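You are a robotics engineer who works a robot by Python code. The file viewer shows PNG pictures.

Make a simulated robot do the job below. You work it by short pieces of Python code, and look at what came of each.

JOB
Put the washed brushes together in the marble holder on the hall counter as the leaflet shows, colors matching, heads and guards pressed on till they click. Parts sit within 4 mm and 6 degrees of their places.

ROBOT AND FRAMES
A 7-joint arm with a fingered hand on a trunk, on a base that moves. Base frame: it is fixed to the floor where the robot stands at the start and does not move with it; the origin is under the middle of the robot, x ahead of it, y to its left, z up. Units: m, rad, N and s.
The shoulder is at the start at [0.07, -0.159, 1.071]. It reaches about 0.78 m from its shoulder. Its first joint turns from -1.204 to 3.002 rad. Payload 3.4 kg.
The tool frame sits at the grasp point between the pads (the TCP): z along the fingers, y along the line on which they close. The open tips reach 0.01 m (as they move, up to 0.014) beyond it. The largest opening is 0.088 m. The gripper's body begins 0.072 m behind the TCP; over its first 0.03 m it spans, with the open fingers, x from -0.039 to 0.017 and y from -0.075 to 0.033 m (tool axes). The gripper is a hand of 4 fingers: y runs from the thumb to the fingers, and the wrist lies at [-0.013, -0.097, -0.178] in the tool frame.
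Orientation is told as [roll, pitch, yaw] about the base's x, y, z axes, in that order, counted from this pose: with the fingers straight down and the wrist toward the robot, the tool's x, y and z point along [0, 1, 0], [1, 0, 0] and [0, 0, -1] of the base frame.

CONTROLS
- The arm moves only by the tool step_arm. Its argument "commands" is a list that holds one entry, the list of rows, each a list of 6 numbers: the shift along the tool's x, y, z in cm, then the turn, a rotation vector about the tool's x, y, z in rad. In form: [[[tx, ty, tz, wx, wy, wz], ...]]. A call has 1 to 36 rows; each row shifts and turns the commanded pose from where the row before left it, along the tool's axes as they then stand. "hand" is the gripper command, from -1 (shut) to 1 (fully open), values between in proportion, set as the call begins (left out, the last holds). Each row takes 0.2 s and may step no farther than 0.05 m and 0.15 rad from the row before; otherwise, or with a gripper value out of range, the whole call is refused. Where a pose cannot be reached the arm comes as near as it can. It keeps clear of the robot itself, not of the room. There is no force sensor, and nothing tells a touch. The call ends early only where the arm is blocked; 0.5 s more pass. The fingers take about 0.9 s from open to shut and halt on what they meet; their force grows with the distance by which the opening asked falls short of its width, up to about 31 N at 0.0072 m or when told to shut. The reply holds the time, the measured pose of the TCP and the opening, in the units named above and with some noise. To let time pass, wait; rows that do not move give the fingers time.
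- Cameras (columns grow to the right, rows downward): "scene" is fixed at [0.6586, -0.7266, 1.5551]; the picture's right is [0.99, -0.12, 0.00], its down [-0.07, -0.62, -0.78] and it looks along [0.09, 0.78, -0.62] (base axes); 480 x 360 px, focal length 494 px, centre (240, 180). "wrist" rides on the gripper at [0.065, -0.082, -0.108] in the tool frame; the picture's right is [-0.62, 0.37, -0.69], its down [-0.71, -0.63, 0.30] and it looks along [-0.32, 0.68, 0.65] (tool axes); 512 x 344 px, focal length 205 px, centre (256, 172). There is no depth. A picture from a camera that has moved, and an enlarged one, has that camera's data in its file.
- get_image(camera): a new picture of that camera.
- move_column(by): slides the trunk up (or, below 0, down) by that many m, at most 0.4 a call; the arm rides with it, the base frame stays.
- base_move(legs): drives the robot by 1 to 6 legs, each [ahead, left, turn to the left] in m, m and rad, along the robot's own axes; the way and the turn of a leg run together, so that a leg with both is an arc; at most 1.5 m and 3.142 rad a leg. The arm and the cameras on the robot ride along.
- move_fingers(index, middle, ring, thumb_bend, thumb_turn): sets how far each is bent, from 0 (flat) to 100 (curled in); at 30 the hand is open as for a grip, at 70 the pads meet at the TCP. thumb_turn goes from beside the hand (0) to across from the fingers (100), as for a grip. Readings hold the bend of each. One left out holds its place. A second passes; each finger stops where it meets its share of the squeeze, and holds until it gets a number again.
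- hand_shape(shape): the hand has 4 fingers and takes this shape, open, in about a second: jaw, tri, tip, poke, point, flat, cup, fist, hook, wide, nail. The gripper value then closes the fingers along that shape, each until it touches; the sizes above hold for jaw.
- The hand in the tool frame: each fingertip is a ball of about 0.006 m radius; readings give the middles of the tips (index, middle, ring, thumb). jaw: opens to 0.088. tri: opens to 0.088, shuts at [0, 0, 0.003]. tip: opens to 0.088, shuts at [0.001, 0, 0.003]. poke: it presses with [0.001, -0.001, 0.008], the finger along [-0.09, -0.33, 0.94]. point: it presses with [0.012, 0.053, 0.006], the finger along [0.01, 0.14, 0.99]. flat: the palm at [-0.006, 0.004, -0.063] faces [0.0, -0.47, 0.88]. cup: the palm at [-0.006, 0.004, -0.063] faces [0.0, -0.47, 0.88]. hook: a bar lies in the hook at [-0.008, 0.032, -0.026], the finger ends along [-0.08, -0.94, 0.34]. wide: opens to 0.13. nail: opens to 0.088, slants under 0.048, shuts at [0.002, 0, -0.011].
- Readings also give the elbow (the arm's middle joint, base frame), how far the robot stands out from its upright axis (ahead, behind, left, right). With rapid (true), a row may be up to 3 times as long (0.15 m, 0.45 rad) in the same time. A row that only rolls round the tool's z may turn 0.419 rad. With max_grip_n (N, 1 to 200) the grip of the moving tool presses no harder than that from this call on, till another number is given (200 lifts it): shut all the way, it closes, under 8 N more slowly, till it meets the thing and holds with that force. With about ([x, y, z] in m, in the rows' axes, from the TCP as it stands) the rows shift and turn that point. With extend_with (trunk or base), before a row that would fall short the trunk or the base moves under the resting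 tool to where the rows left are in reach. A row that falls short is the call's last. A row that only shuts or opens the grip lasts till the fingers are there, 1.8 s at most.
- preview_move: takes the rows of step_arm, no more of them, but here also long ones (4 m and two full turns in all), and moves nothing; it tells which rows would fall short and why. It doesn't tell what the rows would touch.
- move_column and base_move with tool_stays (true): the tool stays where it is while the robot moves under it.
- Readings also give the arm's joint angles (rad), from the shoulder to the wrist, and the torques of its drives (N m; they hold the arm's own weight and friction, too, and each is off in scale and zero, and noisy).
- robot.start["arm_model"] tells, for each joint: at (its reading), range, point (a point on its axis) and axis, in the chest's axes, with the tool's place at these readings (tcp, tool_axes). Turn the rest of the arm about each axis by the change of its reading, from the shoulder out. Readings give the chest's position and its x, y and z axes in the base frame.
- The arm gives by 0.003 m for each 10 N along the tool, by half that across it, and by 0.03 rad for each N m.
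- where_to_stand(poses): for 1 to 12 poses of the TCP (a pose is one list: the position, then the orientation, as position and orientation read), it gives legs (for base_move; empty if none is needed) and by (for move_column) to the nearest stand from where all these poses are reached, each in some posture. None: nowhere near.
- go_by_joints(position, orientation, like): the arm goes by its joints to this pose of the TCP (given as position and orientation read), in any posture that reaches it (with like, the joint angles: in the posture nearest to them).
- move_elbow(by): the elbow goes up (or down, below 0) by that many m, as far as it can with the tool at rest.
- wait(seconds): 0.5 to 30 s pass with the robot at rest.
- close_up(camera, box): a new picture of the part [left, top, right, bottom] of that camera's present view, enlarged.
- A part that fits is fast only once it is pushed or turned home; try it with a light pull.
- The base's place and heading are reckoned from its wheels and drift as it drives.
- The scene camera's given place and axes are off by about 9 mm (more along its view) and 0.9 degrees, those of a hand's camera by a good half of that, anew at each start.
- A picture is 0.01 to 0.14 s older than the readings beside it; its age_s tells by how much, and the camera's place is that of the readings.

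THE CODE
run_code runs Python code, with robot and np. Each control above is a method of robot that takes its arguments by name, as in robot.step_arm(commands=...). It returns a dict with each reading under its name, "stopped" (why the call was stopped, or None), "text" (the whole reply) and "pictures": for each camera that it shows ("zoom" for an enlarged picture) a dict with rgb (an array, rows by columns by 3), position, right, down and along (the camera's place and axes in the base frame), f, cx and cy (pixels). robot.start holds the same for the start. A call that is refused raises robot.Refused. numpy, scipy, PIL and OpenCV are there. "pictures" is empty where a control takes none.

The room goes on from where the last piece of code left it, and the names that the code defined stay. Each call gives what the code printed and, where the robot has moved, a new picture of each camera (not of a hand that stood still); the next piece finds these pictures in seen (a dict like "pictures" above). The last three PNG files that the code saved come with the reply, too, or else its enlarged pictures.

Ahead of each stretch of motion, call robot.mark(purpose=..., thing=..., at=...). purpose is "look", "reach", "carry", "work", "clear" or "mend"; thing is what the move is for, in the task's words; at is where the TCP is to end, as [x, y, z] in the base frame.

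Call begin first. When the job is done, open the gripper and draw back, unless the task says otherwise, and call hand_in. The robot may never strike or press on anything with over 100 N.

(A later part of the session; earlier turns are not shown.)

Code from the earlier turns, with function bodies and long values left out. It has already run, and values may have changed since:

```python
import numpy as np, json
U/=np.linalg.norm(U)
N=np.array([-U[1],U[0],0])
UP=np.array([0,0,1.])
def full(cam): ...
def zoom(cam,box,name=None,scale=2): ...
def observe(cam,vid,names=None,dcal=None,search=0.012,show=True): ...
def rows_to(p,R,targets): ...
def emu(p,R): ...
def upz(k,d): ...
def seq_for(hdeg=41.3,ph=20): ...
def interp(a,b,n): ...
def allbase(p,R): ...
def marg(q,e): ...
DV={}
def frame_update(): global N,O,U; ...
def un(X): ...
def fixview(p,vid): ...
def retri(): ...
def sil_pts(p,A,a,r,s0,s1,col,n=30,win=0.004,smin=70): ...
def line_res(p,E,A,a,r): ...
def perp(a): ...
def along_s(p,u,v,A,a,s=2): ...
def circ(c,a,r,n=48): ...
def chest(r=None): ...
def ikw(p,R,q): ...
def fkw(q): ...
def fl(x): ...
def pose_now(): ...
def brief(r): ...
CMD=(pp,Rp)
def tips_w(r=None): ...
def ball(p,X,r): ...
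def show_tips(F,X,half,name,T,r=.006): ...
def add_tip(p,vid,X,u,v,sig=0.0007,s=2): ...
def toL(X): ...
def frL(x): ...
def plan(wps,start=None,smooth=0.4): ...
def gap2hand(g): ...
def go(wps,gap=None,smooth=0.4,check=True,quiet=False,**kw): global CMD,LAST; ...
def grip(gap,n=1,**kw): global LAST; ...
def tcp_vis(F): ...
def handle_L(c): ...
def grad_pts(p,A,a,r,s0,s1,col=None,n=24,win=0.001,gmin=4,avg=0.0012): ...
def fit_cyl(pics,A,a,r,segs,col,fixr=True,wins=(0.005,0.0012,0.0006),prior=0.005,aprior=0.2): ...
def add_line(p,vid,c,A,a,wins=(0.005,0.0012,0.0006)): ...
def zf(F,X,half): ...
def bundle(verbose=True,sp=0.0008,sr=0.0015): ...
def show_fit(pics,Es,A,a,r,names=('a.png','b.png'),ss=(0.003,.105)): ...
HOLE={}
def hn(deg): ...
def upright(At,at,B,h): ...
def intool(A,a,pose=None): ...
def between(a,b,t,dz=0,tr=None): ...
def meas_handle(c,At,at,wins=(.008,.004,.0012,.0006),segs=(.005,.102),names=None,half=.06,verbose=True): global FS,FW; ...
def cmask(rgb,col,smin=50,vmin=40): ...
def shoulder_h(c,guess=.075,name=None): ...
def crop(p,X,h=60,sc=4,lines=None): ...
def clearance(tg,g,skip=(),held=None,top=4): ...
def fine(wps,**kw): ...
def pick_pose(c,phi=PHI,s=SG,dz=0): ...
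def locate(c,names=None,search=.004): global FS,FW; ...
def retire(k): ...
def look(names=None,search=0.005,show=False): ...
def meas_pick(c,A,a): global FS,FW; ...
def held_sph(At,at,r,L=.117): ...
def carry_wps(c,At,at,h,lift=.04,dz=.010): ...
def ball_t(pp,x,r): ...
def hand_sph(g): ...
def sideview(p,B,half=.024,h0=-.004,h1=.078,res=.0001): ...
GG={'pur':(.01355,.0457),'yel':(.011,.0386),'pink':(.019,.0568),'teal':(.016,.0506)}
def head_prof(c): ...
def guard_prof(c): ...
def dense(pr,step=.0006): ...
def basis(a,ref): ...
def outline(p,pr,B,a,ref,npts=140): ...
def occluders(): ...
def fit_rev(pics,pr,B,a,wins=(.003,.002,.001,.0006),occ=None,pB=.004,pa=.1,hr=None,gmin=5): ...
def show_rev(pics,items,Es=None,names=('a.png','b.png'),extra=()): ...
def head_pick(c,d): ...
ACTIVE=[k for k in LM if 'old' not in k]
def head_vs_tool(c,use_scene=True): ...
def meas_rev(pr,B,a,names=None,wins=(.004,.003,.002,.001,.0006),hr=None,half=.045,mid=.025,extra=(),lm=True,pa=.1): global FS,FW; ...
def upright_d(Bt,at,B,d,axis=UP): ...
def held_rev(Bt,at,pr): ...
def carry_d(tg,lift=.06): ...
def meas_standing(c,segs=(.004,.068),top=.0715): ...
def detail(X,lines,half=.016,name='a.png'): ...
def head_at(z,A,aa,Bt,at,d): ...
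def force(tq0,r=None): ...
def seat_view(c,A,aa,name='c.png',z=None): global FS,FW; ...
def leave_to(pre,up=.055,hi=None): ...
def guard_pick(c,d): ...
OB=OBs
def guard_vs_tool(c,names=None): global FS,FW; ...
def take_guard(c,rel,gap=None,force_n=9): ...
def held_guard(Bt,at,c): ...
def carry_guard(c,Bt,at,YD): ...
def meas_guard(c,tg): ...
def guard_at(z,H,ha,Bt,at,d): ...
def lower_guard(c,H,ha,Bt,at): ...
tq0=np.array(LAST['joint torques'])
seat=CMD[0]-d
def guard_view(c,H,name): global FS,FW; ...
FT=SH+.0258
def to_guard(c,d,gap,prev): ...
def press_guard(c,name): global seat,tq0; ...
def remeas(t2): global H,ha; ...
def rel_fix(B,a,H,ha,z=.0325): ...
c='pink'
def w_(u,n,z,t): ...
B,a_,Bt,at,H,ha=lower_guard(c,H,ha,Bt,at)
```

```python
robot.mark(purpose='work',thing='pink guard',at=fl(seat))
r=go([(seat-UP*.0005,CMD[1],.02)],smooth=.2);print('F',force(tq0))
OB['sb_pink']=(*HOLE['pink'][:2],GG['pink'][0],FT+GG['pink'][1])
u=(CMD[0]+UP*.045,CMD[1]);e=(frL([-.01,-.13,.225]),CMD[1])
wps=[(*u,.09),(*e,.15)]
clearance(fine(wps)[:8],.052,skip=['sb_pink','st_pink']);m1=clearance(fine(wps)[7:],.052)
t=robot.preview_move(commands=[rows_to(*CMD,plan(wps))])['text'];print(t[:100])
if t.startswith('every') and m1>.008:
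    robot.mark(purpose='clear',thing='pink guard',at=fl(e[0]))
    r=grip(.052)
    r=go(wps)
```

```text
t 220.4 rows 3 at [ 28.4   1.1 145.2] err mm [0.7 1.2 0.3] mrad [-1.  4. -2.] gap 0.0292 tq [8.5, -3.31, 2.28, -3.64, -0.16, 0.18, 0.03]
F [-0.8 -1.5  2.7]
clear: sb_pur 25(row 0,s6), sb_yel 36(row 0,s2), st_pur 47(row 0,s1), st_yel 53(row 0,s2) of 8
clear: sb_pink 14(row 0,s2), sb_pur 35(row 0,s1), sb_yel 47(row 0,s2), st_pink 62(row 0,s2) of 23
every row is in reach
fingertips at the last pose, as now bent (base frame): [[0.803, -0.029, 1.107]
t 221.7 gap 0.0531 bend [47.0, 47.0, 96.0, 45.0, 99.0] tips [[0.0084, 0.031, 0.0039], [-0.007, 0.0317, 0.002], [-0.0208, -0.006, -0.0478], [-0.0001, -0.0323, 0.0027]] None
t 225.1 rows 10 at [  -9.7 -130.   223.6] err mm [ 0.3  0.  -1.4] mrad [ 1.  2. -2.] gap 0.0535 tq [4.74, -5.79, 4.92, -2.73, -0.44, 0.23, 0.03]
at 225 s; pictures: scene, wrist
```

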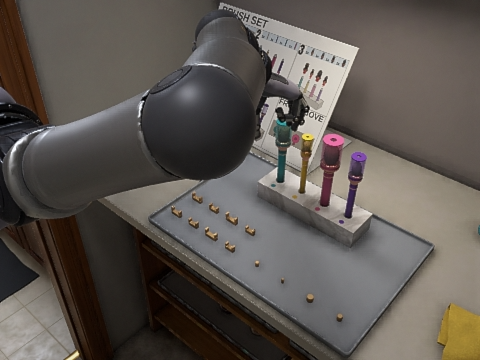

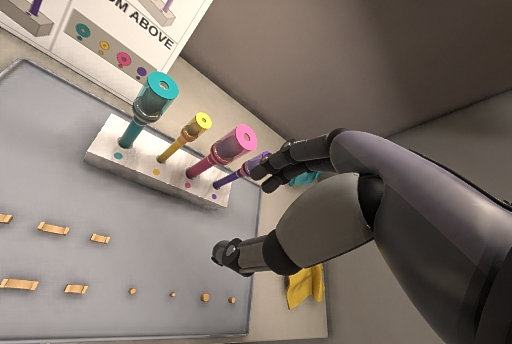

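```python
ACTIVE[:]=[k for k in ACTIVE if k.startswith('dot')]
vid=look();bundle(False);FS=full('scene');FW=full('wrist')
if vid in DV:FW=fixview(FW,vid)
for k in ['teal','yel','pink','pur']:
    B0=frL(HOLE[k])+UP*(FT-.0006);pics=[zf(F,B0+UP*.022,.04) for F in(FS,FW)]
    Bk,ak,info,Es=fit_rev(pics,guard_prof(k),B0,UP.copy(),wins=(.002,.001,.0006),occ=occluders(),pa=.03)
    print(k,'guard rim from hole',np.round((toL(Bk)-HOLE[k])*1000,2),'lean',np.round(np.degrees([ak@U,ak@N]),2),info)
    meas_standing(k)
p1=zoom('scene',[235,105,395,250],'a.png')
p2=zoom('wrist',[70,55,300,215],'b.png')
```

```text
w55 dot_teal off mm [-0.36 -0.56] r 5.45 in 1.00
w55 dot_yel off mm [-0.47 -0.5 ] r 5.41 in 1.00
w55 dot_pink off mm [-0.59 -0.4 ] r 5.43 in 1.00
w55 dot_pur off mm [-0.7  -0.38] r 5.44 in 1.00
teal guard rim from hole [-0.65 -0.05 96.19] lean [-0.02  0.27] [(69, 94), (114, 140)]
teal foot [-0.67  0.09  0.  ] at shoulder: [-0.48  0.01 71.5 ] r 8.25 [(22, 21, 48), (20, 19, 48)]
yel guard rim from hole [ 0.01  0.15 96.32] lean [-0.04  0.35] [(121, 140), (112, 140)]
yel foot [0.05 0.18 0.  ] at shoulder: [-0.01  0.45 71.5 ] r 5.96 [(19, 19, 48), (17, 19, 48)]
pink guard rim from hole [ 0.04  0.19 96.24] lean [0.03 0.19] [(97, 140), (101, 140)]
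pink foot [0.12 0.19 0.  ] at shoulder: [ 0.13  0.41 71.5 ] r 9.65 [(21, 24, 48), (14, 23, 48)]
pur guard rim from hole [-0.1   0.03 96.21] lean [-0.04  0.26] [(137, 140), (61, 71)]
pur foot [-0.06 -0.09  0.  ] at shoulder: [ 0.01 -0.04 71.5 ] r 7.05 [(24, 24, 48), (20, 24, 48)]
at 225 s; pictures: a.png, b.png
```

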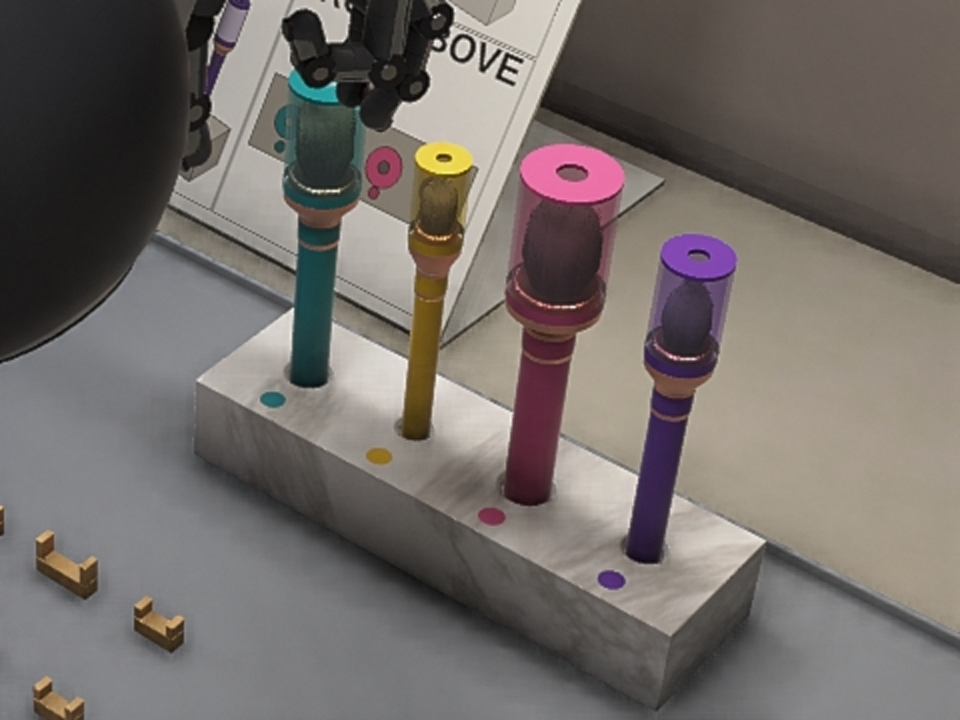

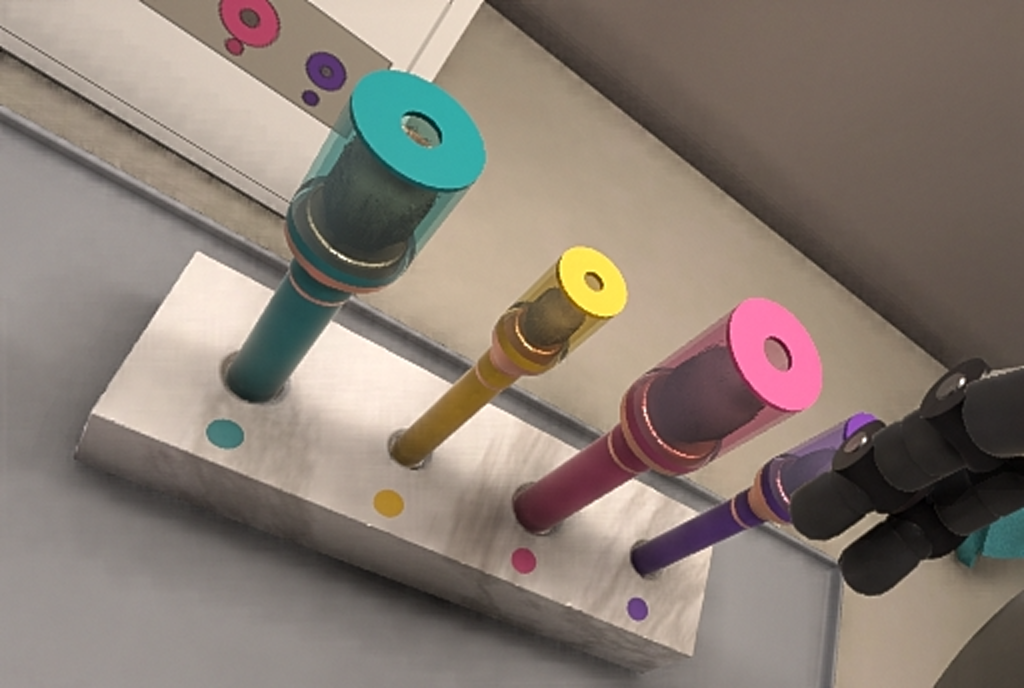

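Request:
hand_in()

```text
Handed in.
```

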